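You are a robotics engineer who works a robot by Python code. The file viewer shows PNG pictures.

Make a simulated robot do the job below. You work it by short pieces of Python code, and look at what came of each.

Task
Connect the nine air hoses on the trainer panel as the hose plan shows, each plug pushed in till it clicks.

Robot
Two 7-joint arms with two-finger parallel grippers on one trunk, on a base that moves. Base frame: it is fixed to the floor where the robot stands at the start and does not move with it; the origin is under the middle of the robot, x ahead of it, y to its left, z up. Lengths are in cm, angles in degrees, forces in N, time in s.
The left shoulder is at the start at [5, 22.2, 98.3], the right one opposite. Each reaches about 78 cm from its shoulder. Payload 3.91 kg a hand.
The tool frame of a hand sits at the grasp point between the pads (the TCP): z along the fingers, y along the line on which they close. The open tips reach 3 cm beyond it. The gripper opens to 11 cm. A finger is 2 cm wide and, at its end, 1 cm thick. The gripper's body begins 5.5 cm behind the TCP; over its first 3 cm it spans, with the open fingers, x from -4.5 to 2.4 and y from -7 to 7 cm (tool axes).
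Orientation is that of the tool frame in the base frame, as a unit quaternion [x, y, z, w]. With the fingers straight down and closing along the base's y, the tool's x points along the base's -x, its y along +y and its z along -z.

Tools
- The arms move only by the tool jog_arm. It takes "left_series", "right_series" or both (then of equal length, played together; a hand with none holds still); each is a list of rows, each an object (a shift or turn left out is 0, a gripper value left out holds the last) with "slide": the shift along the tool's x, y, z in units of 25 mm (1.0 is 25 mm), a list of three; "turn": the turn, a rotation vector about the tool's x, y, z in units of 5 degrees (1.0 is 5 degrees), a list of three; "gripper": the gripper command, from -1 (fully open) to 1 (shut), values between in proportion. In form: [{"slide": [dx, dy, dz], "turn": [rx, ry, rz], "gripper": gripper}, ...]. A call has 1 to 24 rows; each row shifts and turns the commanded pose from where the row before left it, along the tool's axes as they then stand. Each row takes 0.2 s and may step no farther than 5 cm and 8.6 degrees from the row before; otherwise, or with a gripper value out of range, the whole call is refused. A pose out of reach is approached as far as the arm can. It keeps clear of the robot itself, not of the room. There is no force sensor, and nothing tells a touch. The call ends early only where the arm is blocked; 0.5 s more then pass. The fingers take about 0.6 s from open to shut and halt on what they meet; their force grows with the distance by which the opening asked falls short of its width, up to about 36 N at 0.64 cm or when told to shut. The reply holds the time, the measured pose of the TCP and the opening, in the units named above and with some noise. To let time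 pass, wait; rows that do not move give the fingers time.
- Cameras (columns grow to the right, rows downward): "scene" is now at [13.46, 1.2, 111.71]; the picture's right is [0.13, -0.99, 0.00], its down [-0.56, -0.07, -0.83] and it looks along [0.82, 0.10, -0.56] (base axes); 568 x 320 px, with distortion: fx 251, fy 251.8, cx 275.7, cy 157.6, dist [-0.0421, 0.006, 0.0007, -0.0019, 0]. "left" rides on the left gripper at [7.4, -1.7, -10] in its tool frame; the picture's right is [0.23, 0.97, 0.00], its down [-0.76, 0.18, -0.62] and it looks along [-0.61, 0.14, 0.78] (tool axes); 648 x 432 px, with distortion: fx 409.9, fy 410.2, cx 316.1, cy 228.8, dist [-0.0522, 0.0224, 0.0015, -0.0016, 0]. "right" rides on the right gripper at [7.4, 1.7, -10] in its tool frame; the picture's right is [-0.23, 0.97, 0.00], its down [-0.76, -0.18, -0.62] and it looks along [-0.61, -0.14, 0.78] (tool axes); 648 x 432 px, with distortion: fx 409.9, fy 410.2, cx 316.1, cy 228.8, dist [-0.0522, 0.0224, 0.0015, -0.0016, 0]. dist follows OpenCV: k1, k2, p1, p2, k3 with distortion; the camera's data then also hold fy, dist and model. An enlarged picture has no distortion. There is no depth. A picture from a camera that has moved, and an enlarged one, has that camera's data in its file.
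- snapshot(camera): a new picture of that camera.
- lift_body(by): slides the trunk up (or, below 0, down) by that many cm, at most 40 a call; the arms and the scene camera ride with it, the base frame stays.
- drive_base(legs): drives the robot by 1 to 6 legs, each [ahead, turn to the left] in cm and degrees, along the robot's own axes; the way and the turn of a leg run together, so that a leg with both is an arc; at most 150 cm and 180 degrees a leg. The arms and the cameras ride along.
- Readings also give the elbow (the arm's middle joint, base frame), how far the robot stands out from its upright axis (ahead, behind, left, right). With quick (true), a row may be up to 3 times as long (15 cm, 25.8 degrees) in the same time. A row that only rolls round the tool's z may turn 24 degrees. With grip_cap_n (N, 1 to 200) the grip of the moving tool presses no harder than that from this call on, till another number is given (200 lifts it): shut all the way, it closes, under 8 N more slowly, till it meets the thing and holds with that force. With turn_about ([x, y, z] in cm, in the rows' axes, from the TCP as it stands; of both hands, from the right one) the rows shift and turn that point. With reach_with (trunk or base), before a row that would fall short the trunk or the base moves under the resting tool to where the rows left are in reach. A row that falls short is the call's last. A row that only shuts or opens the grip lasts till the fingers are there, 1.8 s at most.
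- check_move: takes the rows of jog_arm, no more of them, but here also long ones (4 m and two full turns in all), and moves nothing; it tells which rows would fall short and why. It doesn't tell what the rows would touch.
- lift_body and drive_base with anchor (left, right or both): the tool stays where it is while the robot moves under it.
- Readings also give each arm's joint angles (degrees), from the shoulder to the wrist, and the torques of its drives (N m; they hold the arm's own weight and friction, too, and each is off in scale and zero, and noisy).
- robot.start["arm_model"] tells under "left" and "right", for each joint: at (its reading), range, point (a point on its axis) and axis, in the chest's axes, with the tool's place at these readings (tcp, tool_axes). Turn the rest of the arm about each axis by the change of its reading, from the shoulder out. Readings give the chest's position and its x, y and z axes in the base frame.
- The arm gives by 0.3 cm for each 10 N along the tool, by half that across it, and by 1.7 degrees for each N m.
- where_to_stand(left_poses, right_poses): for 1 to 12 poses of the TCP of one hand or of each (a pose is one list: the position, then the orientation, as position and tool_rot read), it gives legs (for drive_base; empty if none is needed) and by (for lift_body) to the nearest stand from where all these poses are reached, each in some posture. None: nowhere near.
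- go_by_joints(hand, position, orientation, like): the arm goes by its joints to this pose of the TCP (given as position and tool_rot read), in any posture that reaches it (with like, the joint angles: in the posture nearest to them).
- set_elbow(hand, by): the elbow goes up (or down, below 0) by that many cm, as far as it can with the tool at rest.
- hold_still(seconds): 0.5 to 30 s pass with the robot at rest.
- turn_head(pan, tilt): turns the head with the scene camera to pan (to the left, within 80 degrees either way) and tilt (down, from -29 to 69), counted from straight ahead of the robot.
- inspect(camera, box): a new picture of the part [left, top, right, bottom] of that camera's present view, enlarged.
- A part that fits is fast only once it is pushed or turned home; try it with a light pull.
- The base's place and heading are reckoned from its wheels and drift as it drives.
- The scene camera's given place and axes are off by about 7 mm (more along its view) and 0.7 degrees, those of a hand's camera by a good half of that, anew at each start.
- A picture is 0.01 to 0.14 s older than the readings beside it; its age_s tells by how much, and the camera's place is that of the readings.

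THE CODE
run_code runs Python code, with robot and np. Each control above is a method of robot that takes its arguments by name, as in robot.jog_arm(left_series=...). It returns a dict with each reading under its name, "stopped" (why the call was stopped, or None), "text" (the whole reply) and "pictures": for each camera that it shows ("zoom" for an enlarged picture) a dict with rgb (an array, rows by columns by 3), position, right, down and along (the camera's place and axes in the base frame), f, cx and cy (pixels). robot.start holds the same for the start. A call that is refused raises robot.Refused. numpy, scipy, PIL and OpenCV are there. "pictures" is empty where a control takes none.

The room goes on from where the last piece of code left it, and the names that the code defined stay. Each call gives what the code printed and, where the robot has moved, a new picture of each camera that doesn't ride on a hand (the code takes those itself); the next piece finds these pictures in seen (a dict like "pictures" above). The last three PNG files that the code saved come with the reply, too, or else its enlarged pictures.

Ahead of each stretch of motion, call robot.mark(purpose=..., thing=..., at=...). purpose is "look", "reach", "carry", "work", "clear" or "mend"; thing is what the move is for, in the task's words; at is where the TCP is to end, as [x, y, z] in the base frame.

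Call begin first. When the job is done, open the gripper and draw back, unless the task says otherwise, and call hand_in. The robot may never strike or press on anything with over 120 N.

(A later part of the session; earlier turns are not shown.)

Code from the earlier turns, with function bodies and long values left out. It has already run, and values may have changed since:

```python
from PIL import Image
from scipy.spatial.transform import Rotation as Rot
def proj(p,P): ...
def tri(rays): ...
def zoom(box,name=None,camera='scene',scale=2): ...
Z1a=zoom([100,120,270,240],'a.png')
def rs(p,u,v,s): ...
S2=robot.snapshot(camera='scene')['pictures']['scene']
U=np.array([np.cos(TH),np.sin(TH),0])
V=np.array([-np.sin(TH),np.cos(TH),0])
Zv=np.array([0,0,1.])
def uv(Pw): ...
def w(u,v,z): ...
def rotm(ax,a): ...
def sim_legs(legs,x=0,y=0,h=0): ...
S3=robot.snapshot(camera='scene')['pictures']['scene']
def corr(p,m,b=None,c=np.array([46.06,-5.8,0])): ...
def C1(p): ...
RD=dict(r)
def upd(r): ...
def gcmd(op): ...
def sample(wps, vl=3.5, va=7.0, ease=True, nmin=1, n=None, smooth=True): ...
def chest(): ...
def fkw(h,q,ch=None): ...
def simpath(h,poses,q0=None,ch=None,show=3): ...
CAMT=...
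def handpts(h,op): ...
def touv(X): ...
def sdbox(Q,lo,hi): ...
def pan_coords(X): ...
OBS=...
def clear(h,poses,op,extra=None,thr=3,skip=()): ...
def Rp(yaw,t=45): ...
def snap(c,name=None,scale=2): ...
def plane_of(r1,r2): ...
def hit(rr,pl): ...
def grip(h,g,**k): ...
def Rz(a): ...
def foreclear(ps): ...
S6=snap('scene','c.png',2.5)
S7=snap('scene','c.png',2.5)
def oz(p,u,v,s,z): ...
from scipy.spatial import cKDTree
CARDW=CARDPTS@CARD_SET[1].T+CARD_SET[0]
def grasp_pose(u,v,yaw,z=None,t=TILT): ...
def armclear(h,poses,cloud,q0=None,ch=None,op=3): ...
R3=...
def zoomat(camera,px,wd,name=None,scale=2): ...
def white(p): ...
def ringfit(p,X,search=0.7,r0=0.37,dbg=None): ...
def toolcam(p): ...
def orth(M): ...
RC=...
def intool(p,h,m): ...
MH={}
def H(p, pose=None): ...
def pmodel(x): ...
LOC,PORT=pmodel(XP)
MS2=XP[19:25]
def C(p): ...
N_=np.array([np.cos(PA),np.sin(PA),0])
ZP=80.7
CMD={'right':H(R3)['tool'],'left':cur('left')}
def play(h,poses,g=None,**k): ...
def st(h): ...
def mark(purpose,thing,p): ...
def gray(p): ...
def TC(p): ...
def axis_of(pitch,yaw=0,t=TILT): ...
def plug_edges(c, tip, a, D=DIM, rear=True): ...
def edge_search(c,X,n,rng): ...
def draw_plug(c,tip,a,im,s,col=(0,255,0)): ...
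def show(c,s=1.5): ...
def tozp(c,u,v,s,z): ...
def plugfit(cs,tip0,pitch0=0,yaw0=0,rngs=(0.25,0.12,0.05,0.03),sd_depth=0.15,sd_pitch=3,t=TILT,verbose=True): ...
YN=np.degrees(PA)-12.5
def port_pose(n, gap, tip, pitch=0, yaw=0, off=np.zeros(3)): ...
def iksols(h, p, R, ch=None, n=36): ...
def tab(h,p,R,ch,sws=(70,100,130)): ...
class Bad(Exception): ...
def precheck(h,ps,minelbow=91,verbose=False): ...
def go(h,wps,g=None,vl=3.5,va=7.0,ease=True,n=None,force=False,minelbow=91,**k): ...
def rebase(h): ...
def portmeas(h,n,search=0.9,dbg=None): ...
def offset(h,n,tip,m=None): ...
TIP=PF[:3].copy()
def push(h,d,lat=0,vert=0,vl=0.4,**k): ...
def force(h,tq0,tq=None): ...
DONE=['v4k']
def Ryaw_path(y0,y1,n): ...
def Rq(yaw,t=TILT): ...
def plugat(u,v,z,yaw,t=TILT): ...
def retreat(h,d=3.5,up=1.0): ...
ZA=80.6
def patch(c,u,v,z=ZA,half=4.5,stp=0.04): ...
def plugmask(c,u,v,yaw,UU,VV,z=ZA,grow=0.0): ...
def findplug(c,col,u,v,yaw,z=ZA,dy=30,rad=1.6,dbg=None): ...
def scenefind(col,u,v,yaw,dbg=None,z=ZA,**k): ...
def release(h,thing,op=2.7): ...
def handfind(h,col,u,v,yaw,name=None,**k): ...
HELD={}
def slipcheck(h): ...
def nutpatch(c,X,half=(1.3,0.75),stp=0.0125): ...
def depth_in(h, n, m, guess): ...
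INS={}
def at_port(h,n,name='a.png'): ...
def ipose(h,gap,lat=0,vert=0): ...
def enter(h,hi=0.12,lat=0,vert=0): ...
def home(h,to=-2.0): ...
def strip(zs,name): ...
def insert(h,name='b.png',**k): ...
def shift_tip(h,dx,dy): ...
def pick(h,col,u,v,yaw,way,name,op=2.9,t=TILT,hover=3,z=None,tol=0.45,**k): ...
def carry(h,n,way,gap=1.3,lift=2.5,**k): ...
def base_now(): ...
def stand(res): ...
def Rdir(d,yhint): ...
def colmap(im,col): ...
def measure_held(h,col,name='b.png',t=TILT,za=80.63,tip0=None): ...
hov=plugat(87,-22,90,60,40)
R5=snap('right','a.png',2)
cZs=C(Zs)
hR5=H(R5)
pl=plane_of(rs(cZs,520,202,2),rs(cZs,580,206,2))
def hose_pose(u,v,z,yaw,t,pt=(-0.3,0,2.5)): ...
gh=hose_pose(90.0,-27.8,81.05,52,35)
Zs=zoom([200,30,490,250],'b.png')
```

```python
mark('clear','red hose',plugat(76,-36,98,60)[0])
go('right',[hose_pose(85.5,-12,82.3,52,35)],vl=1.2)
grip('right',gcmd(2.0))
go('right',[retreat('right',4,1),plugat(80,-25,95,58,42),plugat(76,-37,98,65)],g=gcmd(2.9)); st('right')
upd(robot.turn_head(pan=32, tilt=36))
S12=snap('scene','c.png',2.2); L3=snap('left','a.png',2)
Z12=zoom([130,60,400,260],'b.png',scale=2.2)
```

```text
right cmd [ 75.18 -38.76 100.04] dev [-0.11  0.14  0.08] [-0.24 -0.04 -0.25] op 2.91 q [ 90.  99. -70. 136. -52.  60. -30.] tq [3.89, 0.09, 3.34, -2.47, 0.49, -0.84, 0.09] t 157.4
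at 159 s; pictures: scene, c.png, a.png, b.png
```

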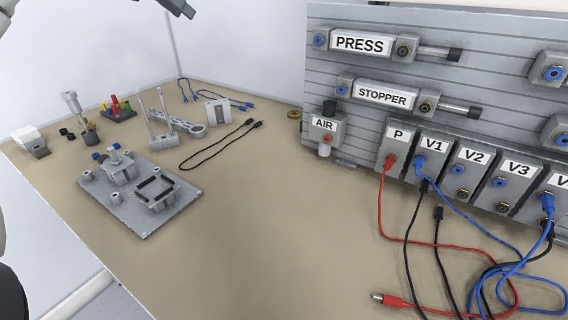

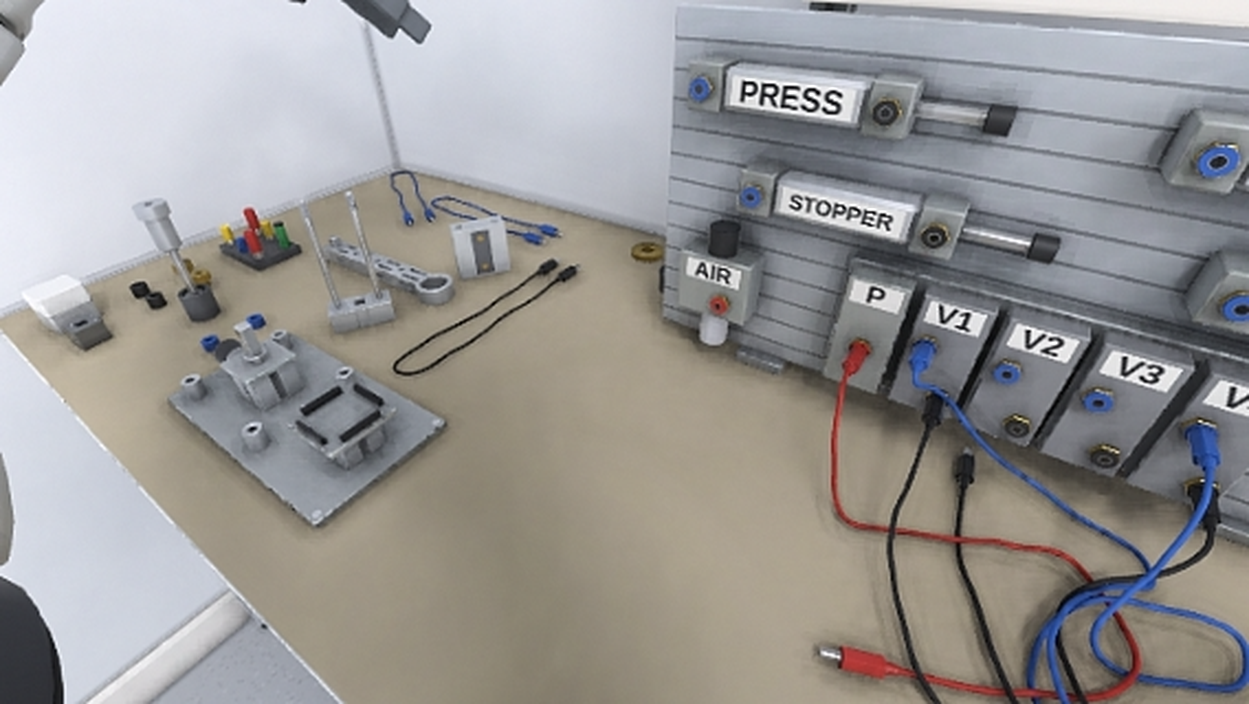

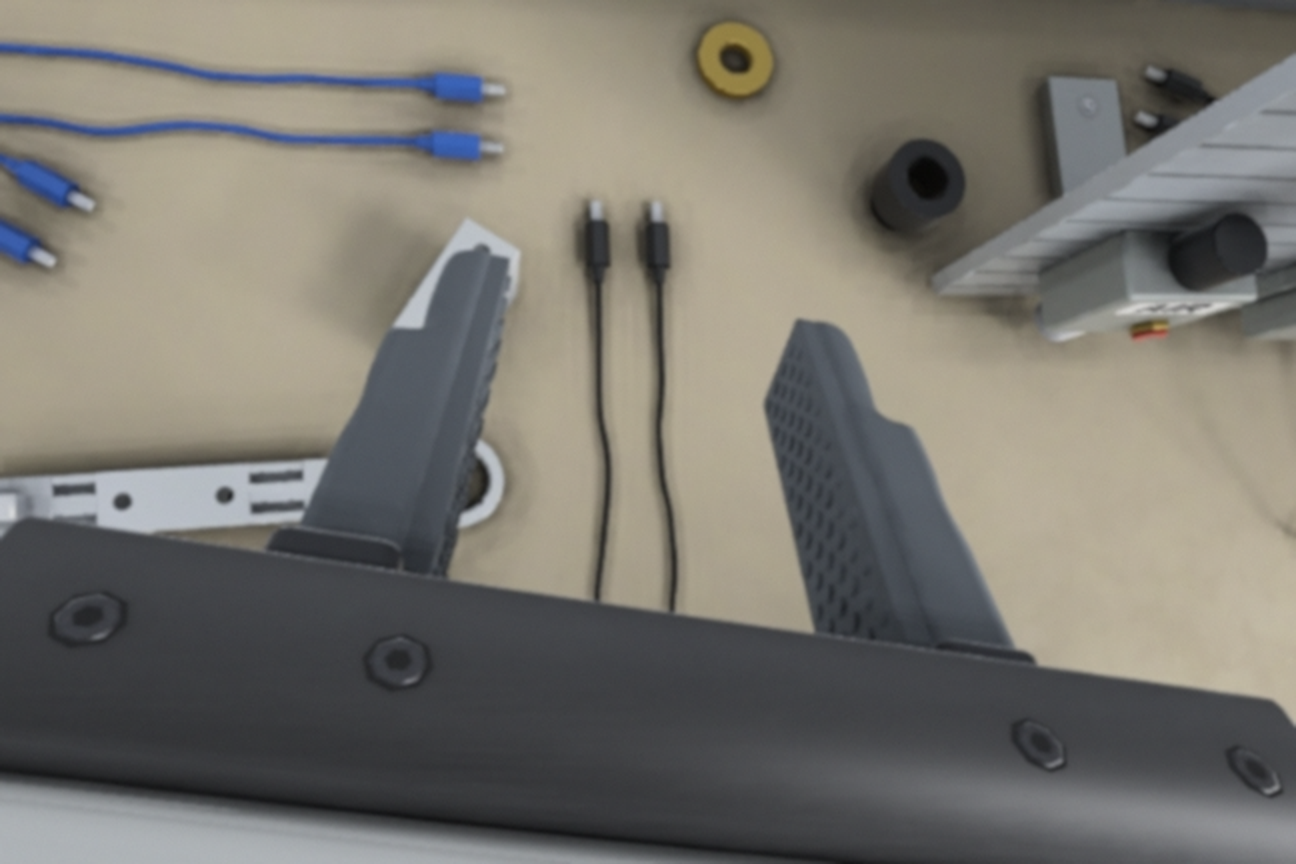

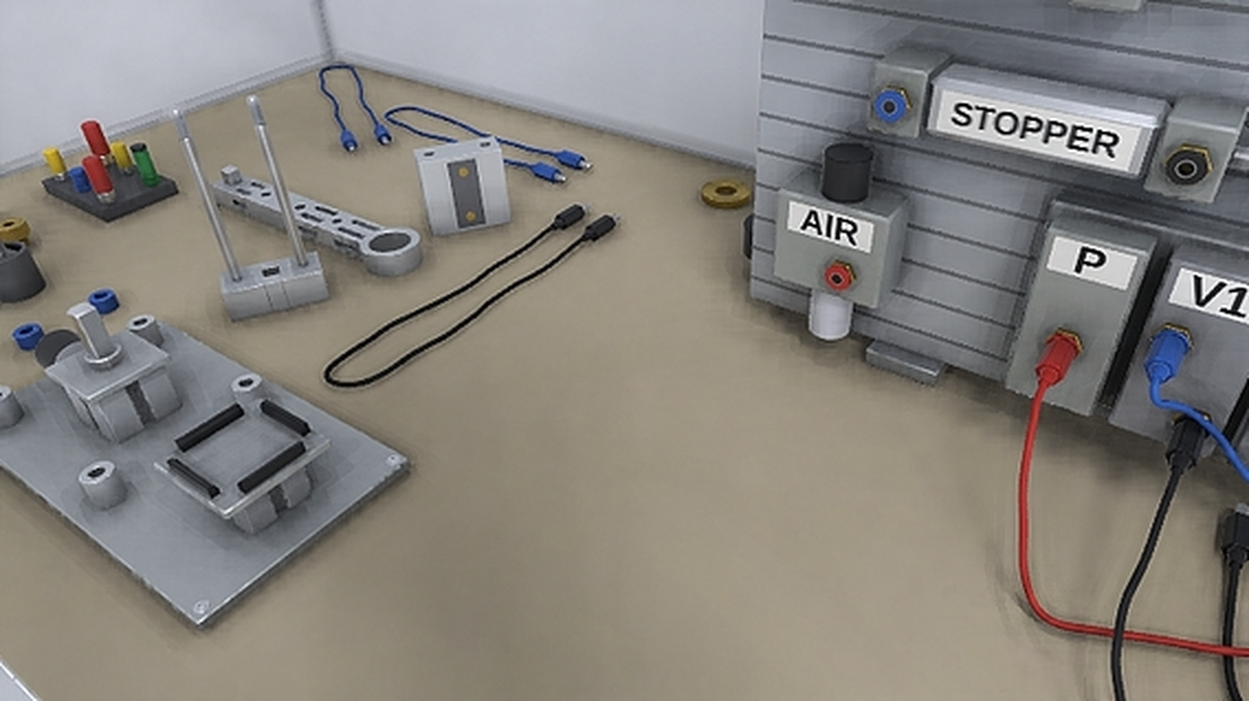

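```python
cZ=C(Z12); hL=H(L3)
print('block base',oz(cZ,435,238,2.2,80),oz(cZ,511,221,2.2,80))
a=oz(cZ,511,221,2.2,80); print('block top',uv(tri([rs(cZ,502,146,2.2),(w(*a),Zv)])[0]),oz(hL,468,219,2,87.5),oz(hL,520,250,2,87.5))
c5=C(S7 if False else S6)
print('rods',uv(tri([rs(cZ,178,111,2.2),rs(C(S3),107,396,2.5)])[0]),uv(tri([rs(cZ,252,97,2.2),rs(C(S3),165,371,2.5)])[0]))
print('arm end',oz(cZ,392,241,2.2,82.2),oz(hL,470,485,2,82.2),'post',uv(tri([rs(cZ,82,311,2.2),rs(C(S3),86,567,2.5)])[0]))
print('tool top',uv(tri([rs(C(S12),151,206,2.2),rs(C1(Z1a),120,243,2)])[0]))
print('ring',oz(cZ,726,190,2.2,81),oz(hL,735,60,2,81))
for z_ in (84,85,86): print('cup top',z_,oz(hL,927,177,2,z_))
print('cup base',oz(hL,900,202,2,80))
print('panel L bottom',oz(hL,934,293,2,81.4),oz(hL,934,283,2,81.4),oz(cZ,751,297,2.2,81.4))
print('foot',oz(hL,1047,77,2,81.3),oz(hL,1115,79,2,81.3))
print('corner',oz(cZ,333,62,2.2,80),'left wall',oz(cZ,0,185,2.2,80),oz(C(S12),2,318,2.2,80),'back',oz(cZ,755,170,2.2,80))
dbg=[]
for col,u,v,y in (('k',110,30,0),('k',110.1,33.6,0),('b',116,41,-90),('b',119.5,41,-90),('b',114.4,62.3,-124),('k',117.2,-5.6,62),('k',119.8,-7.3,62)):
    z=H(zoomat('left',proj(hL,w(u,v,ZA)),130)); print(col,findplug(z,col,u,v,y,dbg=dbg),end=' ')
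    if v>0: print(scenefind(col,u,v,y))
    else: print()
Image.fromarray(np.hstack(dbg)).save('a.png')
```

```text
block base [101.86  42.51  80.  ] [107.58  38.7   80.  ]
block top [107.62  38.66  87.16] [108.82  40.88  87.5 ] [107.2   38.57  87.5 ]
rods [86.7  47.65 95.74] [90.41 44.56 96.04]
arm end [97.02 42.13 82.2 ] [96.7  41.89 82.2 ] post [74.   41.88 88.96]
tool top [ 62.72   1.74 104.19]
ring [120.7   23.92  81.  ] [120.86  24.53  81.  ]
cup top 84 [111.97  14.96  84.  ]
cup top 85 [111.52  15.58  85.  ]
cup top 86 [111.08  16.2   86.  ]
cup base [112.14  14.57  80.  ]
panel L bottom [105.87  13.97  81.4 ] [106.48  13.88  81.4 ] [105.35  13.52  81.4 ]
foot [119.82   3.79  81.3 ] [119.76  -1.28  81.3 ]
corner [129.99  87.67  80.  ] left wall [88.1 88.  80. ] [63.84 90.37 80.  ] back [127.73  24.45  80.  ]
k (array([109.46,  30.3 ,  -5.  ]), 0.6791409850120544) (array([109.38,  30.02,  -7.  ]), 0.752108097076416)
k (array([109.68,  33.78,  -4.  ]), 0.6722260117530823) (array([109.76,  33.7 ,  -2.  ]), 0.7336554527282715)
b (array([115.9 ,  41.26, -97.  ]), 0.8783377408981323) (array([116.18,  41.26, -98.  ]), 0.7981669902801514)
b (array([119.36,  40.9 , -97.  ]), 0.8741557002067566) (array([ 119.64,   40.86, -100.  ]), 0.7981716990470886)
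b (array([ 114.5 ,   62.52, -122.  ]), 0.8549771308898926) (array([ 114.94,   62.48, -124.  ]), 0.7323213219642639)
k (array([118.66,  -4.98,  30.  ]), 0.5349154472351074) 
k (array([119.9 ,  -7.88,  58.  ]), 0.5668299794197083)
at 159 s; pictures: a.png
```

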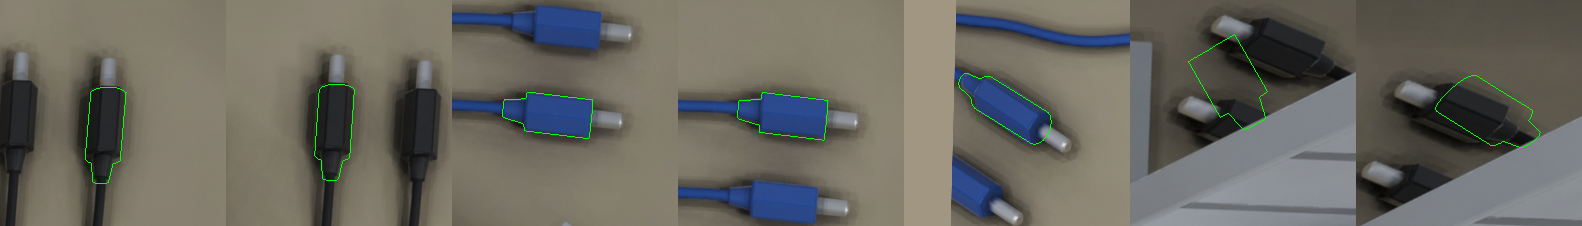

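```python
OBS.update({'block':([101.5,38.5,80],[109.5,46,87.5]),'rods':([85,42.5,80],[92,50,96.3]),'armpart':([94.3,39.3,80],[100.5,68,84]),'baseplate':([66,23,80],[81,53,85.5]),'post':([71,39,80],[77,45,89.3]),
 'cup':([109.9,12.5,80],[114.2,16.9,85]),'ring':([118.5,21.8,80],[123,26.5,81.3]),'footL':([101,-1.4,80],[120,4,81.5]),'tool':([72,62,80],[80,70,95]),'pins':([87,67,80],[98,83,87]),'wallL':([0,88,0],[140,100,250]),
 'airunit':([99.6,3,80],[105,11.5,96])})
OBS['panel']=([104,-52.5,79],[105.8,13.9,113]); OBS['plan']=([105,-42,112],[108,4.5,143]); OBS['wall']=([125.5,-250,0],[140,150,250])
PANEL_OBS=('panel','plan','press','pusher','lift','stopper','valves','airunit','wall')
def obsdist(X,skip=()):
    Q=pan_coords(X); Q0=touv(X); return {o:float(sdbox(Q if o in PANEL_OBS else Q0,lo,hi).min()) for o,(lo,hi) in OBS.items() if o not in skip}
def clear(h,poses,op,extra=None,thr=3,skip=(),arm=True,q0=None,ch=None):
    hp=handpts(h,op); best={}
    if extra is not None: hp['load']=extra
    o=simpath(h,poses,q0,ch,show=0) if arm else None
    for i,(p,R) in enumerate(poses):
        items=[(n,X@R.T+p,0) for n,X in hp.items()]
        if arm:
            pts=o[i][2]; f=np.linspace(0,1,15)[:,None]
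            items+=[('forearm',pts[3]+f*(pts[5]-pts[3]),4.8),('upperarm',pts[1]+f*(pts[3]-pts[1]),5.8)]
        for n,X,rad in items:
            for k,d in obsdist(X,skip).items():
                d-=rad
                if d<thr and d<best.get((n,k),(9e9,))[0]: best[(n,k)]=(round(d,1),i)
    return best
rebase('left')
g=grasp_pose(109.6,30.15,-3,ZP)
way=[plugat(104,32,98,-8)]
ps=sample([CMD['left']]+way+[(g[0]+3*Zv,g[1]),g]); print(precheck('left',ps,verbose=True),clear('left',ps,2.9))
cway=[plugat(108,29,90,-5,55),plugat(98,24,111,-25,70),plugat(85,18,121,-50,75),plugat(75,14,120,-62,70),plugat(81,-5,103,-35,55),plugat(92,-20.5,92,-6),plugat(95.5,-21.3,87.5,YN)]
ps2=sample([g]+cway+[port_pose('v2k',1.3,TIP)]); q0=simpath('left',ps,show=0)[-1][0]; simpath('left',ps2,q0); print(clear('left',ps2,1.4,q0=q0))
```

```text
2 [ 120.   72. -100.   71.  -77.   64.  -14.] err 0.00 elbow [ 58.  34. 109.] wrist [ 85.  37. 119.]
5 [ 110.   70. -105.   76.  -82.   46.   -4.] err 0.00 elbow [ 60.  34. 108.] wrist [ 89.  34. 110.]
8 [  99.   62. -109.   69.  -83.   31.    2.] err 0.00 elbow [ 64.  32. 106.] wrist [ 93.  31. 102.]
11 [  91.   59. -111.   65.  -84.   22.    4.] err 0.02 elbow [ 66.  31. 104.] wrist [93. 31. 95.]
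precheck left n 12 err 0.02 margins [ 44.  75.  36.  59.  80.  38. 150.] elbow z 104 every row is in reach
True {('body', 'block'): (0.9, 9), ('body', 'armpart'): (1.6, 11), ('finger', 'table'): (0.1, 11), ('body', 'table'): (2.9, 11)}
2 [ 102.   66. -111.   77.  -91.   27.    9.] err 0.00 elbow [ 62.  33. 106.] wrist [ 91.  31. 102.]
5 [ 110.   75. -104.   86.  -80.   35.   -5.] err 0.00 elbow [ 58.  35. 107.] wrist [ 86.  32. 110.]
8 [117.  81. -96.  92. -70.  44. -15.] err 0.00 elbow [ 54.  36. 107.] wrist [ 81.  32. 117.]
11 [124.  84. -89.  92. -55.  58. -24.] err 0.00 elbow [ 53.  36. 107.] wrist [ 76.  34. 124.]
14 [129.  87. -83.  96. -41.  70. -28.] err 0.00 elbow [ 51.  36. 106.] wrist [ 71.  34. 127.]
17 [134.  93. -79. 108. -35.  79. -22.] err 0.00 elbow [ 49.  36. 105.] wrist [ 65.  31. 128.]
20 [132.  92. -79. 128. -51.  66.   0.] err 0.00 elbow [ 49.  36. 105.] wrist [ 64.  21. 124.]
23 [126.  78. -86. 143. -84.  57.  37.] err 0.00 elbow [ 55.  35. 109.] wrist [ 65.  10. 118.]
26 [ 119.   48.  -93.  142. -116.   68.   78.] err 0.00 elbow [ 67.  27. 114.] wrist [ 68.  -1. 113.]
29 [ 113.   19.  -98.  123. -125.   79.   97.] err 0.00 elbow [ 75.  14. 115.] wrist [ 72. -14. 109.]
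32 [ 104.    6. -105.  102. -130.   79.  102.] err 0.00 elbow [ 78.   8. 111.] wrist [ 78. -20. 103.]
34 [ 100.    4. -108.   98. -134.   77.  103.] err 0.00 elbow [ 78.   7. 109.] wrist [ 80. -20. 100.]
{('finger', 'table'): (2.0, 0), ('body', 'block'): (1.1, 0), ('body', 'armpart'): (1.9, 0), ('finger', 'valves'): (2.5, 34)}
at 159 s; pictures: scene
```

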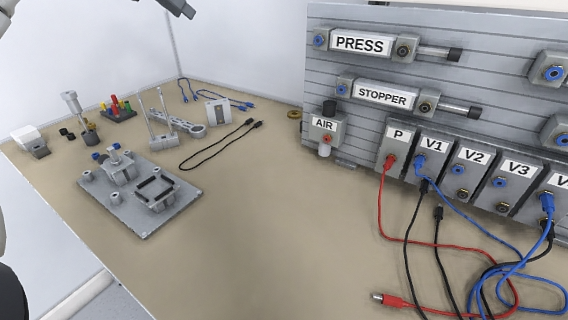

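```python
ok=pick('left','k',109.6,30.15,-3,[plugat(104,31,98,-6)],'black hose plug',vl=3)
```

```text
left cmd [107.66  30.25  82.74] dev [-0.25  0.1  -0.04] [ 0.16 -0.15 -0.04] op 2.9 q [  88.   60. -107.   66.  -87.   23.    5.] tq [11.92, -0.1, 4.08, -0.29, -0.17, -0.79, -0.06] t 161.7
found ax -0.01 lat 0.62 dyaw -12 sc 0.56
opening 1.34
plug tip [ 1.41 -0.    4.87] pitch -0.0 yaw -0.0 depth shift 0.01 med res 0.08 outl 0 / 27
prior [1.36 0.   4.84] z 82.71 82.74
at 163 s; pictures: scene, a.png, b.png
```

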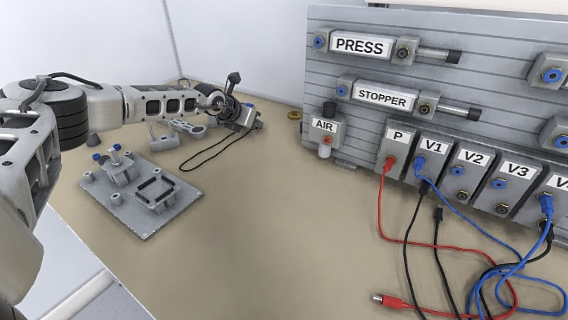

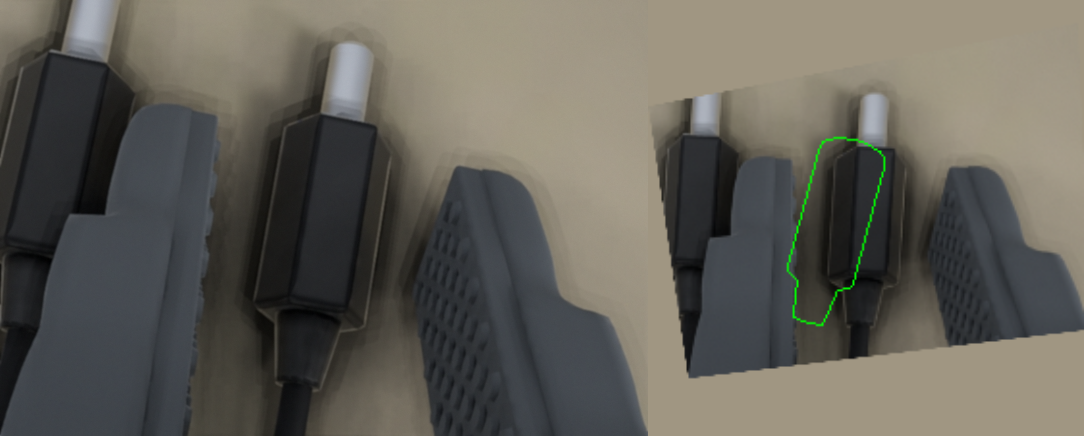

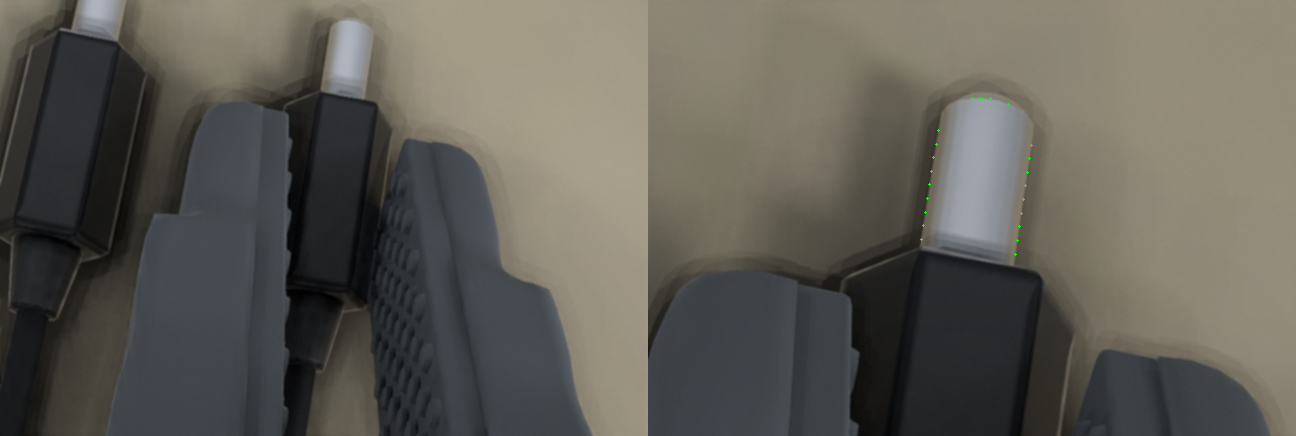

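```python
mark('carry','black hose plug to V2',port_pose('v2k',1.3,HELD['left']['tip'])[0])
go('left',[(CMD['left'][0]+2.5*Zv,CMD['left'][1]),plugat(107.5,28,91,-5,55),plugat(98,23,111,-25,70),plugat(86,17,120,-50,75),plugat(78,13,120,-60,70)],vl=3.2); st('left')
upd(robot.turn_head(pan=15, tilt=42))
S13=snap('scene','c.png',2.2)
```

```text
left cmd [ 76.74  15.18 121.26] dev [ 0.01 -0.1   0.  ] [-0.09 -0.33 -0.3 ] op 1.34 q [123.  90. -72. 106. -37.  76. -24.] tq [4.24, -5.15, 3.41, -1.61, 0.41, -0.9, -0.1] t 166.7
at 168 s; pictures: scene, c.png
```

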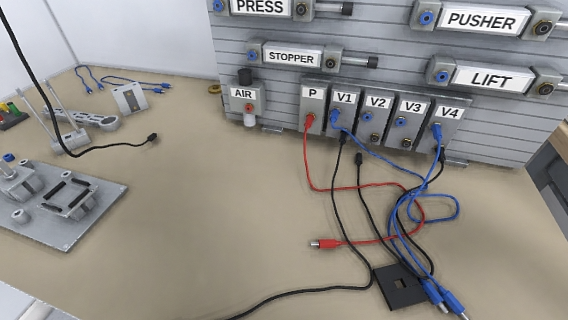

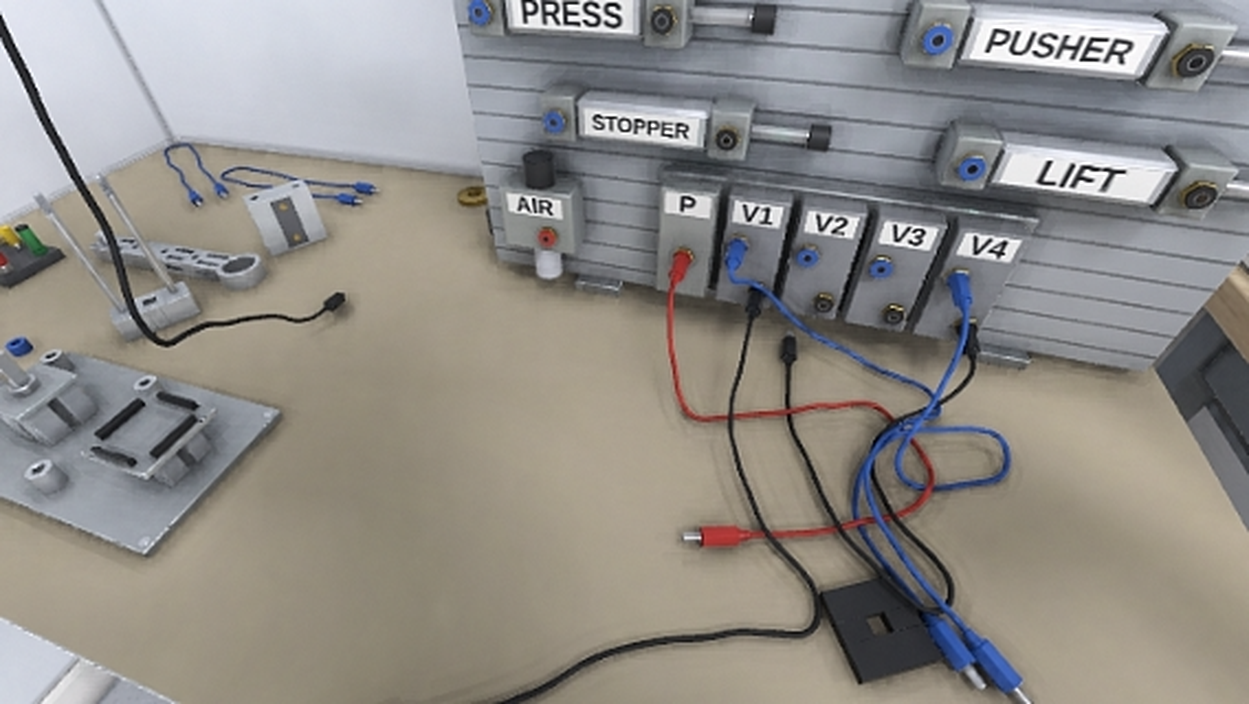

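```python
def carry(h,n,way,gap=1.3,lift=2.5,**k):
    Hd=HELD[h]; R=Rp(YN,Hd['t']); pp=(PORT[n]-0.05*Zv-(gap+0.07)*N_-R@Hd['tip'],R)
    mark('carry',Hd['name']+' to '+n,pp[0])
    go(h,([(CMD[h][0]+lift*Zv,CMD[h][1])] if lift else [])+list(way)+[pp],**k); st(h)
    (dx,dy),G=slipcheck(h); Hd['G2']=G
    Image.fromarray(np.hstack([Hd['G']['rgb'][:,100:550],G['rgb'][:,100:550]]).astype(np.uint8)).save('c.png')
    if abs(dx)>8 or abs(dy)>20: print('SLIP')
    else: shift_tip(h,dx*2,dy)
    o,m=offset(h,n,Hd['tip']); INS[h]=dict(n=n,o=o,m=m,start=CMD[h],tq=RD[h+'_joint torques']); snap(h,'a.png',1.5)
    return abs(dx)<=8 and abs(dy)<=20 and m['f']['n']>60 and m['f']['rms']<0.008 and abs(o[1])<0.7 and abs(o[2])<0.5
ok=carry('left','v2k',[plugat(84,0,106,-40,58),plugat(92,-19.5,94,-8),plugat(95.8,-21.2,88.2,YN)],lift=0,vl=3.2)
for n in ('v3k','v2b','v3b'): offset('left',n,HELD['left']['tip'])
```

```text
left cmd [ 93.74 -21.06  87.61] dev [ 0.   -0.05  0.03] [-0.03 -0.41  0.14] op 1.34 q [ 100.    4. -109.   99. -134.   77.  104.] tq [12.53, 1.43, 4.69, -0.72, -0.67, 0.1, -0.17] t 172.2
slip px -1 3 score 0.94
v2k gap/lat/vert [ 1.29 -0.04  0.2 ] port diff [-0.11  0.04  0.12] rms 0.004 n 90
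v3k gap/lat/vert [ 1.35 -6.04  0.17] port diff [-0.05  0.03  0.09] rms 0.004 n 90
v2b gap/lat/vert [11.39  2.68 -7.93] port diff [  9.99   0.36 -12.59] rms 0.014 n 80
v3b gap/lat/vert [ 1.35 -3.66  4.78] port diff [-0.05  0.02  0.11] rms 0.004 n 90
at 172 s; pictures: scene, c.png, a.png
```

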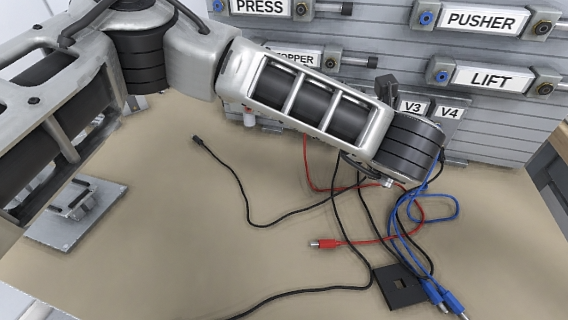

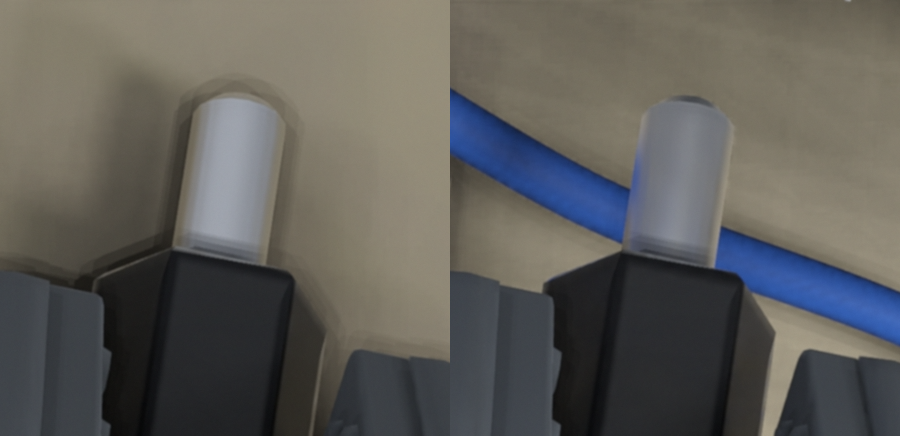

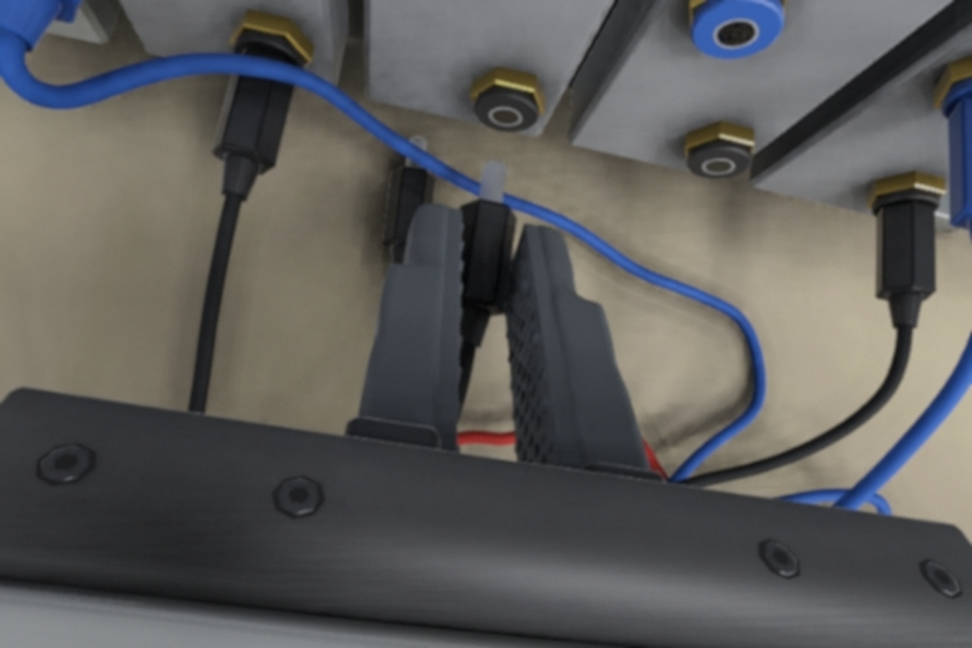

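```python
def home(h,to=-2.25):
    I=INS[h]; la,ve=I['lat'],I['vert']; ims=[]
    go(h,[ipose(h,to,la,ve)],vl=0.35,ease=False); F=force(h,I['tq']); g,dt,sc,z=depth_in(h,I['n'],I['m'],-1.2); ims.append(z)
    print('home: gap %.2f match %.2f F'%(g,sc),F)
    if sc<0.85: return None,ims
    while g>-1.2 and F[0]<32 and to>-2.7:
        to-=0.3; go(h,[ipose(h,to,la,ve)],vl=0.3,ease=False); F=force(h,I['tq']); g,dt,sc,z=depth_in(h,I['n'],I['m'],-1.2); ims[0]=z
        print('more: gap %.2f match %.2f F'%(g,sc),F)
    if g>-1.15: return False,ims
    go(h,[ipose(h,g+0.38,la,ve)],vl=0.5,ease=False); F=force(h,I['tq']); g2,dt,sc,z=depth_in(h,I['n'],I['m'],-1.2); ims.append(z)
    print('pull: gap %.2f match %.2f F'%(g2,sc),F)
    return (g2-g<0.07),ims
ok=insert('left')
```

```text
enter: gap -0.31 lat 0.00 match 0.98 F [ 2.58 -0.83  1.68]
home: gap -1.25 match 0.96 F [18.23 -5.48 -1.53]
pull: gap -1.26 match 0.96 F [-7.53  0.37  1.73]
SEATED
at 176 s; pictures: scene, b.png
```

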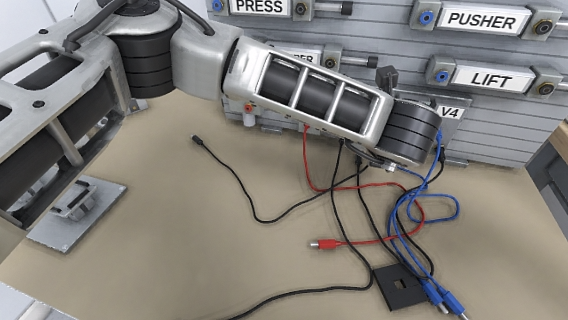

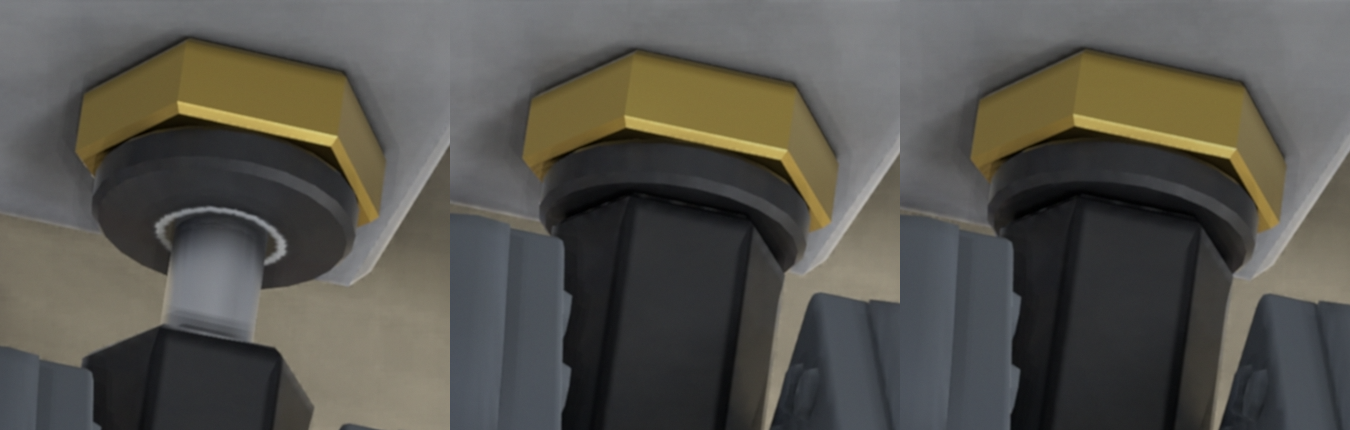

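```python
def camat(h,T,Rt,like):
    q=dict(like); m=MH[h]; Rc=Rt@RC[h]@Rot.from_rotvec(np.radians(m[:3])).as_matrix()
    q.update(position=T+Rt@(CAMT[h][0]+m[3:6]),right=Rc[:,0],down=Rc[:,1],along=Rc[:,2]); return q
ch120=(np.array([46.06,-5.78,120.27]),chest()[1])
T,Rt,_,_=fkw('right',[119.6,87.5,-103.7,107.4,-39.9,83.4,-21.1],ch120); cc=camat('right',w(79.32,-45.34,116.57),Rt,R3)
X,e=tri([rs(cc,335,488,2),(w(43.7,-16,0),Zv)]); print('hip top',uv(X),e)
for a in ((312,310),(255,415),(480,590),(400,440),(335,632),(375,365)): print(a,oz(cc,*a,2,X[2]-1)-[43.7,-16,0])
X2,e=tri([rs(cc,215,440,2),(w(43.7,-16,0),Zv)]); print('spring top',uv(X2),e)
def chest_at(u,v,hd,z): return (w(u,v,z),Rz(hd+12.5))
def Rroll(yaw,t,roll):
    R=Rp(yaw,t); d=np.cos(np.radians(yaw))*U+np.sin(np.radians(yaw))*V; return rotm(d,np.radians(roll))@R
HPL=handpts('left',3.0)
def posture_clear(h,p,R,ch,hp,skip=('table',)):
    dh={}
    for n,X in hp.items():
        for k,d in obsdist(X@R.T+p,skip).items():
            if not(n=='finger' and k=='footL'): dh[(n,k)]=d
    kh=min(dh,key=dh.get); best=None
    for sw,q,m,E in iksols(h,p,R,ch):
        if m<4: continue
        pts=fkw(h,q,ch)[2]; f=np.linspace(0,1,25)[:,None]; da={}
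        for n,X,rad in (('forearm',pts[3]+f*(pts[5]-pts[3]),4.2),('upperarm',pts[1]+f*(pts[3]-pts[1]),5.8)):
            for k,d in obsdist(X).items(): da[(n,k)]=d-rad
        k=min(da,key=da.get)
        if best is None or da[k]>best[0]: best=(da[k],k,sw,q,E)
    return dh[kh],kh,best
for name,pt in (('body',(116.6,-5.2)),('tip',(117.1,-4.1))):
  for ub in (43.5,45.5):
    res=[]
    for yaw in (-84,-92,-100):
      for t in (50,55):
        p,R=grasp_pose(*pt,yaw,ZP,t)
        for vb in (15,21,27,33):
          for zc in (96,102):
            ch=chest_at(ub,vb,-84,zc); dh,kh,b=posture_clear('left',p,R,ch,HPL)
            if b: res.append((min(dh,b[0]),yaw,t,vb,zc,round(dh,1),kh,round(b[0],1),b[1],b[2],np.round(b[3]),uv(b[4]).round()))
    res.sort(key=lambda a:-a[0]); print(name,ub)
    for a in res[:3]: print('  ',a[1:])
```

```text
hip top [ 43.15 -16.72  93.9 ] [0.91, 0.91]
(312, 310) [ 5.71 10.32 92.9 ]
(255, 415) [-6.7  11.57 92.9 ]
(480, 590) [  4.91 -15.61  92.9 ]
(400, 440) [ 6.16 -3.66 92.9 ]
(335, 632) [-11.2   -7.54  92.9 ]
(375, 365) [ 8.06  1.74 92.9 ]
spring top [ 44.46 -15.16 102.15] [1.13, 1.13]
body 43.5
   (-92, 50, 33, 96, 1.3, ('body', 'footL'), 0.6, ('forearm', 'panel'), np.float64(90.0), array([ 50.,  88., -51.,  51., 130., -57., 122.]), array([96., 31., 95.]))
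   (-92, 55, 27, 96, 0.5, ('body', 'footL'), 1.1, ('forearm', 'panel'), np.float64(90.0), array([ 103.,  101., -104.,   61.,  136.,  -55.,  115.]), array([95., 31., 95.]))
   (-92, 55, 27, 102, 0.5, ('body', 'footL'), 1.0, ('forearm', 'panel'), np.float64(100.0), array([ 111.,  100., -124.,   58.,  149.,  -49.,  104.]), array([ 95.,  30., 100.]))
body 45.5
   (-92, 50, 33, 96, 1.3, ('body', 'footL'), 1.4, ('forearm', 'panel'), np.float64(90.0), array([ 112.,   93., -113.,   60.,  127.,  -53.,  127.]), array([98., 33., 95.]))
   (-92, 50, 33, 102, 1.3, ('body', 'footL'), 1.3, ('forearm', 'panel'), np.float64(90.0), array([-14.,  83.,  10.,  58., 127., -50., 121.]), array([98., 32., 98.]))
   (-92, 50, 27, 96, 1.3, ('body', 'footL'), 1.1, ('forearm', 'panel'), np.float64(90.0), array([ 95., 103., -95.,  68., 129., -55., 124.]), array([97., 32., 95.]))
tip 43.5
   (-92, 50, 33, 96, 1.6, ('body', 'footL'), 1.5, ('forearm', 'panel'), np.float64(90.0), array([ 10.,  89., -10.,  51., 131., -58., 120.]), array([96., 31., 95.]))
   (-92, 50, 33, 102, 1.6, ('body', 'footL'), 1.4, ('forearm', 'panel'), np.float64(90.0), array([ 10.,  83., -13.,  49., 131., -54., 115.]), array([96., 31., 98.]))
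   (-92, 50, 27, 96, 1.6, ('body', 'footL'), 1.2, ('forearm', 'panel'), np.float64(90.0), array([ 96., 100., -96.,  59., 132., -59., 119.]), array([95., 31., 95.]))
tip 45.5
   (-92, 50, 27, 96, 1.6, ('body', 'footL'), 1.9, ('forearm', 'panel'), np.float64(90.0), array([ 94., 104., -95.,  67., 129., -56., 123.]), array([97., 32., 95.]))
   (-92, 50, 27, 102, 1.6, ('body', 'footL'), 1.8, ('forearm', 'panel'), np.float64(100.0), array([  97.,  102., -109.,   65.,  140.,  -48.,  112.]), array([ 97.,  32., 101.]))
   (-92, 50, 33, 96, 1.6, ('body', 'footL'), 2.3, ('forearm', 'panel'), np.float64(90.0), array([ 105.,   94., -106.,   60.,  128.,  -54.,  125.]), array([98., 33., 95.]))
at 176 s; pictures: none, as the robot has not moved
```

```python
print('ladder',oz(C1(S2),1370,655,2.5,0),oz(C1(S2),1310,798,2.5,0),oz(C1(S2),1338,308,2.5,0))
def sweep(legs,qs,zc,verbose=True,thr=4):
    x,y,h=base_now(); best={}; 
    for a,t in legs:
        n=int(max(abs(a)/3,abs(t)/5,1))
        for i in range(n):
            x,y,h=sim_legs([[a/n,t/n]],x,y,h); ch=(np.array([x,y,zc]),Rz(h))
            for hand,q in qs.items():
                p,R,pts,_=fkw(hand,q,ch); f=np.linspace(0,1,12)[:,None]
                for nm,X,rad in [(k,X@R.T+p,0) for k,X in handpts(hand,3).items()]+[('fore',pts[3]+f*(pts[5]-pts[3]),4.8),('upper',pts[1]+f*(pts[3]-pts[1]),5.8)]:
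                    dd=obsdist(X); dd['card']=cKDTree(CARDW).query(X)[0].min() if CARD_ON_BENCH else 99
                    for k,d in dd.items():
                        if d-rad<thr and d-rad<best.get((hand,nm,k),(99,))[0]: best[(hand,nm,k)]=(round(d-rad,1),uv([x,y,0])[:2].round().tolist(),round(h-12.5))
    print('end',uv([x,y,0])[:2],h-12.5); return best
CARD_ON_BENCH=True
trav=plugat(70,25,108,-22,45)
way=[retreat('left'),plugat(86,-8,100,-12),trav]
ps=sample([CMD['left']]+way); precheck('left',ps,verbose=True); qL=simpath('left',ps,show=0)[-1][0]; print(clear('left',ps,2.7))
legs=[[-8,0],[0,-102.3],[-48,0],[0,9.6]]
print(sweep(legs,{'left':qL,'right':RD['right_joint angles']},101))
print(uv(RD['right_elbow']),RD['stands out'])
```

```text
ladder [ 263.67 -146.54    0.  ] [ 221.92 -140.06    0.  ] [ 423.27 -128.36    0.  ]
2 [ 108.   10. -102.  110. -127.   82.  101.] err 0.00 elbow [ 77.  10. 113.] wrist [ 76. -18. 106.]
5 [ 116.   30.  -96.  129. -119.   82.   94.] err 0.00 elbow [ 73.  20. 116.] wrist [ 72.  -9. 112.]
8 [ 123.   53.  -90.  141. -105.   79.   80.] err 0.00 elbow [ 65.  29. 115.] wrist [ 67.   0. 116.]
11 [128.  78. -81. 144. -86.  81.  55.] err 0.35 elbow [ 55.  35. 110.] wrist [ 64.  10. 120.]
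14 [133.  99. -76. 138. -70.  89.  27.] err 0.00 elbow [ 46.  36. 103.] wrist [ 60.  20. 122.]
17 [136. 110. -73. 125. -64. 102.   4.] err 0.00 elbow [43. 35. 99.] wrist [ 56.  29. 124.]
18 [136. 110. -73. 122. -64. 103.   2.] err 0.00 elbow [42. 35. 99.] wrist [ 56.  31. 124.]
precheck left n 19 err 0.38 margins [34. 27. 40.  0. 32. 12. 70.] elbow z 99 every row is in reach
{('finger', 'valves'): (1.9, 0)}
end [46.   31.41] -92.2999999999985
{('left', 'upper', 'baseplate'): (3.9, [36.0, -16.0], -41), ('left', 'upper', 'stopper'): (2.5, [43.0, 17.0], -102), ('left', 'upper', 'valves'): (1.4, [44.0, 23.0], -102), ('left', 'upper', 'airunit'): (1.3, [44.0, 23.0], -102), ('left', 'fore', 'stopper'): (3.5, [43.0, 17.0], -102), ('left', 'fore', 'valves'): (2.4, [44.0, 23.0], -102), ('left', 'fore', 'airunit'): (2.3, [44.0, 23.0], -102)}
[ 45.83 -67.39 105.12] [55.4, 29.3, 29.3, 58.3]
at 176 s; pictures: scene
```

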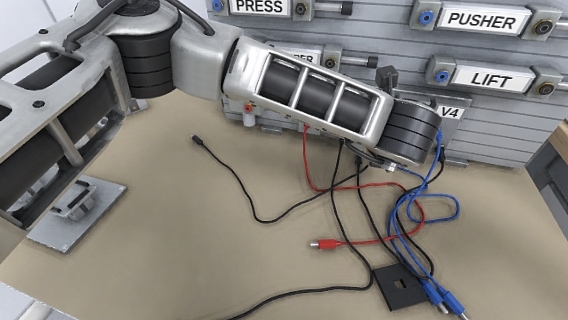

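```python
c2=corr(S2,MS2); print('ladder',oz(c2,1370,655,2.5,0),oz(c2,1310,798,2.5,0),oz(c2,1338,308,2.5,0))
trav=plugat(86,0,104,-15,50)
way=[retreat('left'),trav]
ps=sample([CMD['left']]+way); precheck('left',ps,verbose=True); qL=simpath('left',ps,show=0)[-1][0]; print(clear('left',ps,2.7))
legs=[[-5,0],[0,-98.6],[-47.5,0],[0,5.9]]
print(sweep(legs,{'left':qL,'right':RD['right_joint angles']},101))
chH=chest_at(46,31,-92.6,101)
p0,R0_,_,_=fkw('left',qL,chH); print(uv(p0))
gH=grasp_pose(116.6,-5.2,-92,ZP,50)
wayH=[plugat(78,-2,104,-100,50),plugat(98,14,106,-75,48),plugat(112,19,100,-80,50),plugat(117,12,92,-90,50),plugat(116.8,0,86,-92,50),gH]
ps=sample([(p0,R0_)]+wayH); simpath('left',ps,qL,chH); print(clear('left',ps,3,q0=qL,ch=chH))
```

```text
ladder [ -33.11 -157.74    0.  ] [ -33.55 -115.38    0.  ] [  11.07 -312.99    0.  ]
2 [ 107.    8. -102.  108. -127.   82.  102.] err 0.00 elbow [ 77.   9. 113.] wrist [ 76. -19. 106.]
5 [ 115.   23.  -96.  123. -119.   83.   96.] err 0.00 elbow [ 74.  16. 116.] wrist [ 72. -12. 112.]
8 [ 121.   48.  -91.  135. -108.   78.   78.] err 0.00 elbow [ 67.  28. 115.] wrist [ 70.  -1. 117.]
10 [ 122.   61.  -89.  136. -103.   75.   66.] err 0.00 elbow [ 62.  32. 113.] wrist [ 70.   4. 118.]
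precheck left n 11 err 0.00 margins [48. 27. 40.  8. 32. 32. 70.] elbow z 110 every row is in reach
{('finger', 'valves'): (1.9, 0)}
end [45.87 31.48] -92.30000000000014
{('left', 'fore', 'press'): (3.7, [46.0, 31.0], -92), ('left', 'upper', 'press'): (2.7, [46.0, 31.0], -92)}
[ 60.17 -10.07 102.7 ]
2 [127.  79. -85. 141. -92.  80.  54.] err 0.00 elbow [ 97.  18. 106.] wrist [ 72.   8. 117.]
5 [134.  99. -78. 140. -80.  89.  37.] err 0.00 elbow [ 98.  26. 100.] wrist [ 79.  13. 118.]
8 [140. 110. -69. 136. -75. 105.  28.] err 0.00 elbow [97. 30. 95.] wrist [ 85.  20. 119.]
11 [125. 122. -48. 127. -74. 111.  16.] err 0.00 elbow [95. 37. 94.] wrist [ 90.  26. 121.]
14 [123. 128. -46. 112. -81. 114.  -2.] err 0.00 elbow [93. 39. 93.] wrist [ 98.  31. 120.]
17 [126. 131. -53.  92. -88. 111. -28.] err 0.00 elbow [92. 39. 91.] wrist [108.  35. 115.]
20 [131. 127. -68.  77. -91. 102. -46.] err 0.00 elbow [93. 37. 91.] wrist [115.  31. 109.]
23 [138. 124. -87.  72. -90.  90. -50.] err 0.00 elbow [94. 34. 90.] wrist [117.  23. 103.]
26 [ 146.  119. -109.   68.  -88.   76.  -50.] err 0.00 elbow [95. 30. 90.] wrist [117.  14.  98.]
28 [ 150.  118. -118.   65.  -86.   70.  -52.] err 0.00 elbow [95. 29. 90.] wrist [117.  11.  95.]
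{('forearm', 'press'): (2.3, 1), ('upperarm', 'press'): (1.3, 1), ('forearm', 'rods'): (-1.9, 16), ('upperarm', 'rods'): (-2.9, 16), ('finger', 'panel'): (2.0, 14), ('upperarm', 'armpart'): (1.5, 20), ('forearm', 'armpart'): (2.5, 20), ('body', 'wall'): (2.4, 23), ('upperarm', 'block'): (3.0, 22), ('forearm', 'panel'): (-0.5, 28), ('finger', 'footL'): (0.9, 28), ('finger', 'table'): (0.1, 28), ('body', 'footL'): (1.3, 28), ('forearm', 'airunit'): (1.9, 28), ('body', 'table'): (2.9, 28), ('forearm', 'valves'): (2.9, 28)}
at 176 s; pictures: scene
```

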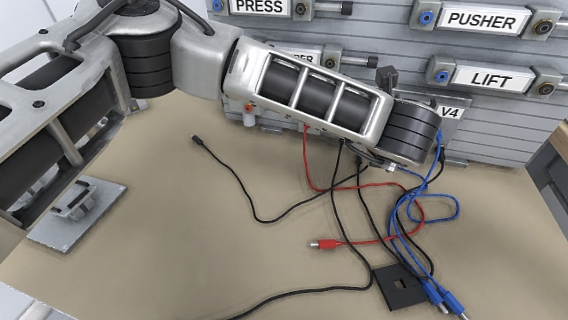

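```python
OBS.pop('rods'); OBS.update({'rod1':([86,47,80],[87.4,48.4,96.2]),'rod2':([89.7,43.9,80],[91.1,45.3,96.3]),'rodbase':([84,42,80],[93,50,83.5])})
print('tool',uv(tri([rs(C(S12),151,206,2.2),rs(corr(Z1a,MS2),120,243,2)])[0]), 'baseplate',oz(cZ,411,462,2.2,80.8))
tt=uv(tri([rs(C(S12),151,206,2.2),rs(corr(Z1a,MS2),120,243,2)])[0])
OBS['tool']=([tt[0]-2.5,tt[1]-2.5,80],[tt[0]+2.5,tt[1]+2.5,tt[2]+0.7])
def best_post(h,p,R,ch,op=3,branch=1,n=72,skip=('table',),cap=99):
    out=[]
    for sw,q,m,E in iksols(h,p,R,ch,n):
        if m<5 or q[5]*branch<0: continue
        pts=fkw(h,q,ch)[2]; f=np.linspace(0,1,25)[:,None]; da={}
        for nm,X,rad in (('forearm',pts[3]+f*(pts[5]-pts[3]),4.2),('upperarm',pts[1]+f*(pts[3]-pts[1]),5.8)):
            for k,d in obsdist(X).items(): da[(nm,k)]=d-rad
        k=min(da,key=da.get); out.append((round(min(da[k],cap),1),k,int(sw),np.round(q,1),uv(E).round(),round(m)))
    out.sort(key=lambda a:-a[0]); return out
for vb in (36,40):
  for zc in (102,108):
    ch=chest_at(46,vb,-90,zc); print('stand',vb,zc)
    for nm,g in (('hid',grasp_pose(116.7,-5.0,-94,ZP,50)),('L1',grasp_pose(116,41.26,-92,ZP)),('L2rev',grasp_pose(111.5,64.3,57,ZP,45))):
        b=best_post('left',*g,ch); print('  ',nm,b[0] if b else None)
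```

```text
tool [78.51 64.53 95.26] baseplate [79.96 23.33 80.8 ]
stand 36 102
   hid (1.7, ('forearm', 'panel'), 87, array([-36.1,  80.2,  35.4,  55. , -53.4,  52.7, -61.1]), array([98., 32., 98.]), 30)
   L1 None
   L2rev (6.2, ('forearm', 'block'), 116, array([137.2,  70.8,  68.6,  99.3, 116.9,  27.1, -51.9]), array([ 97.,  26., 108.]), 33)
stand 36 108
   hid (1.3, ('forearm', 'panel'), 92, array([-15.4,  78. ,   8. ,  49.3, -45.9,  48.7, -70.5]), array([ 97.,  31., 102.]), 47)
   L1 (5.7, ('upperarm', 'rod2'), 136, array([  89.5,  106.3,  137.9,   37.3,   82.2,  101.8, -140.1]), array([ 96.,  41., 107.]), 9)
   L2rev (6.2, ('forearm', 'block'), 111, array([108.4,  76.9,  98.6,  95.8, 129.3,  27.1, -56. ]), array([ 98.,  26., 109.]), 35)
stand 40 102
   hid (1.6, ('forearm', 'panel'), 82, array([ 13.5,  80.1,  -9.7,  46.6, -57.9,  54.5, -60.3]), array([97., 32., 97.]), 45)
   L1 None
   L2rev (6.2, ('forearm', 'block'), 116, array([126.6,  64.9,  79.9, 104.2, 117.1,  25.4, -49.3]), array([ 96.,  27., 109.]), 40)
stand 40 108
   hid (1.1, ('forearm', 'panel'), 87, array([ 21.3,  75.6, -24. ,  39.6, -49.8,  50.9, -69.9]), array([ 97.,  30., 101.]), 38)
   L1 (6.5, ('upperarm', 'rod2'), 126, array([  81. ,   96.2,  137.4,   48.7,   92.3,  103. , -143.6]), array([ 98.,  40., 107.]), 10)
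   L2rev (6.2, ('forearm', 'block'), 111, array([103.6,  69.8, 104.1, 100.7, 130.1,  25.6, -53.7]), array([ 97.,  27., 110.]), 34)
at 176 s; pictures: none, as the robot has not moved
```

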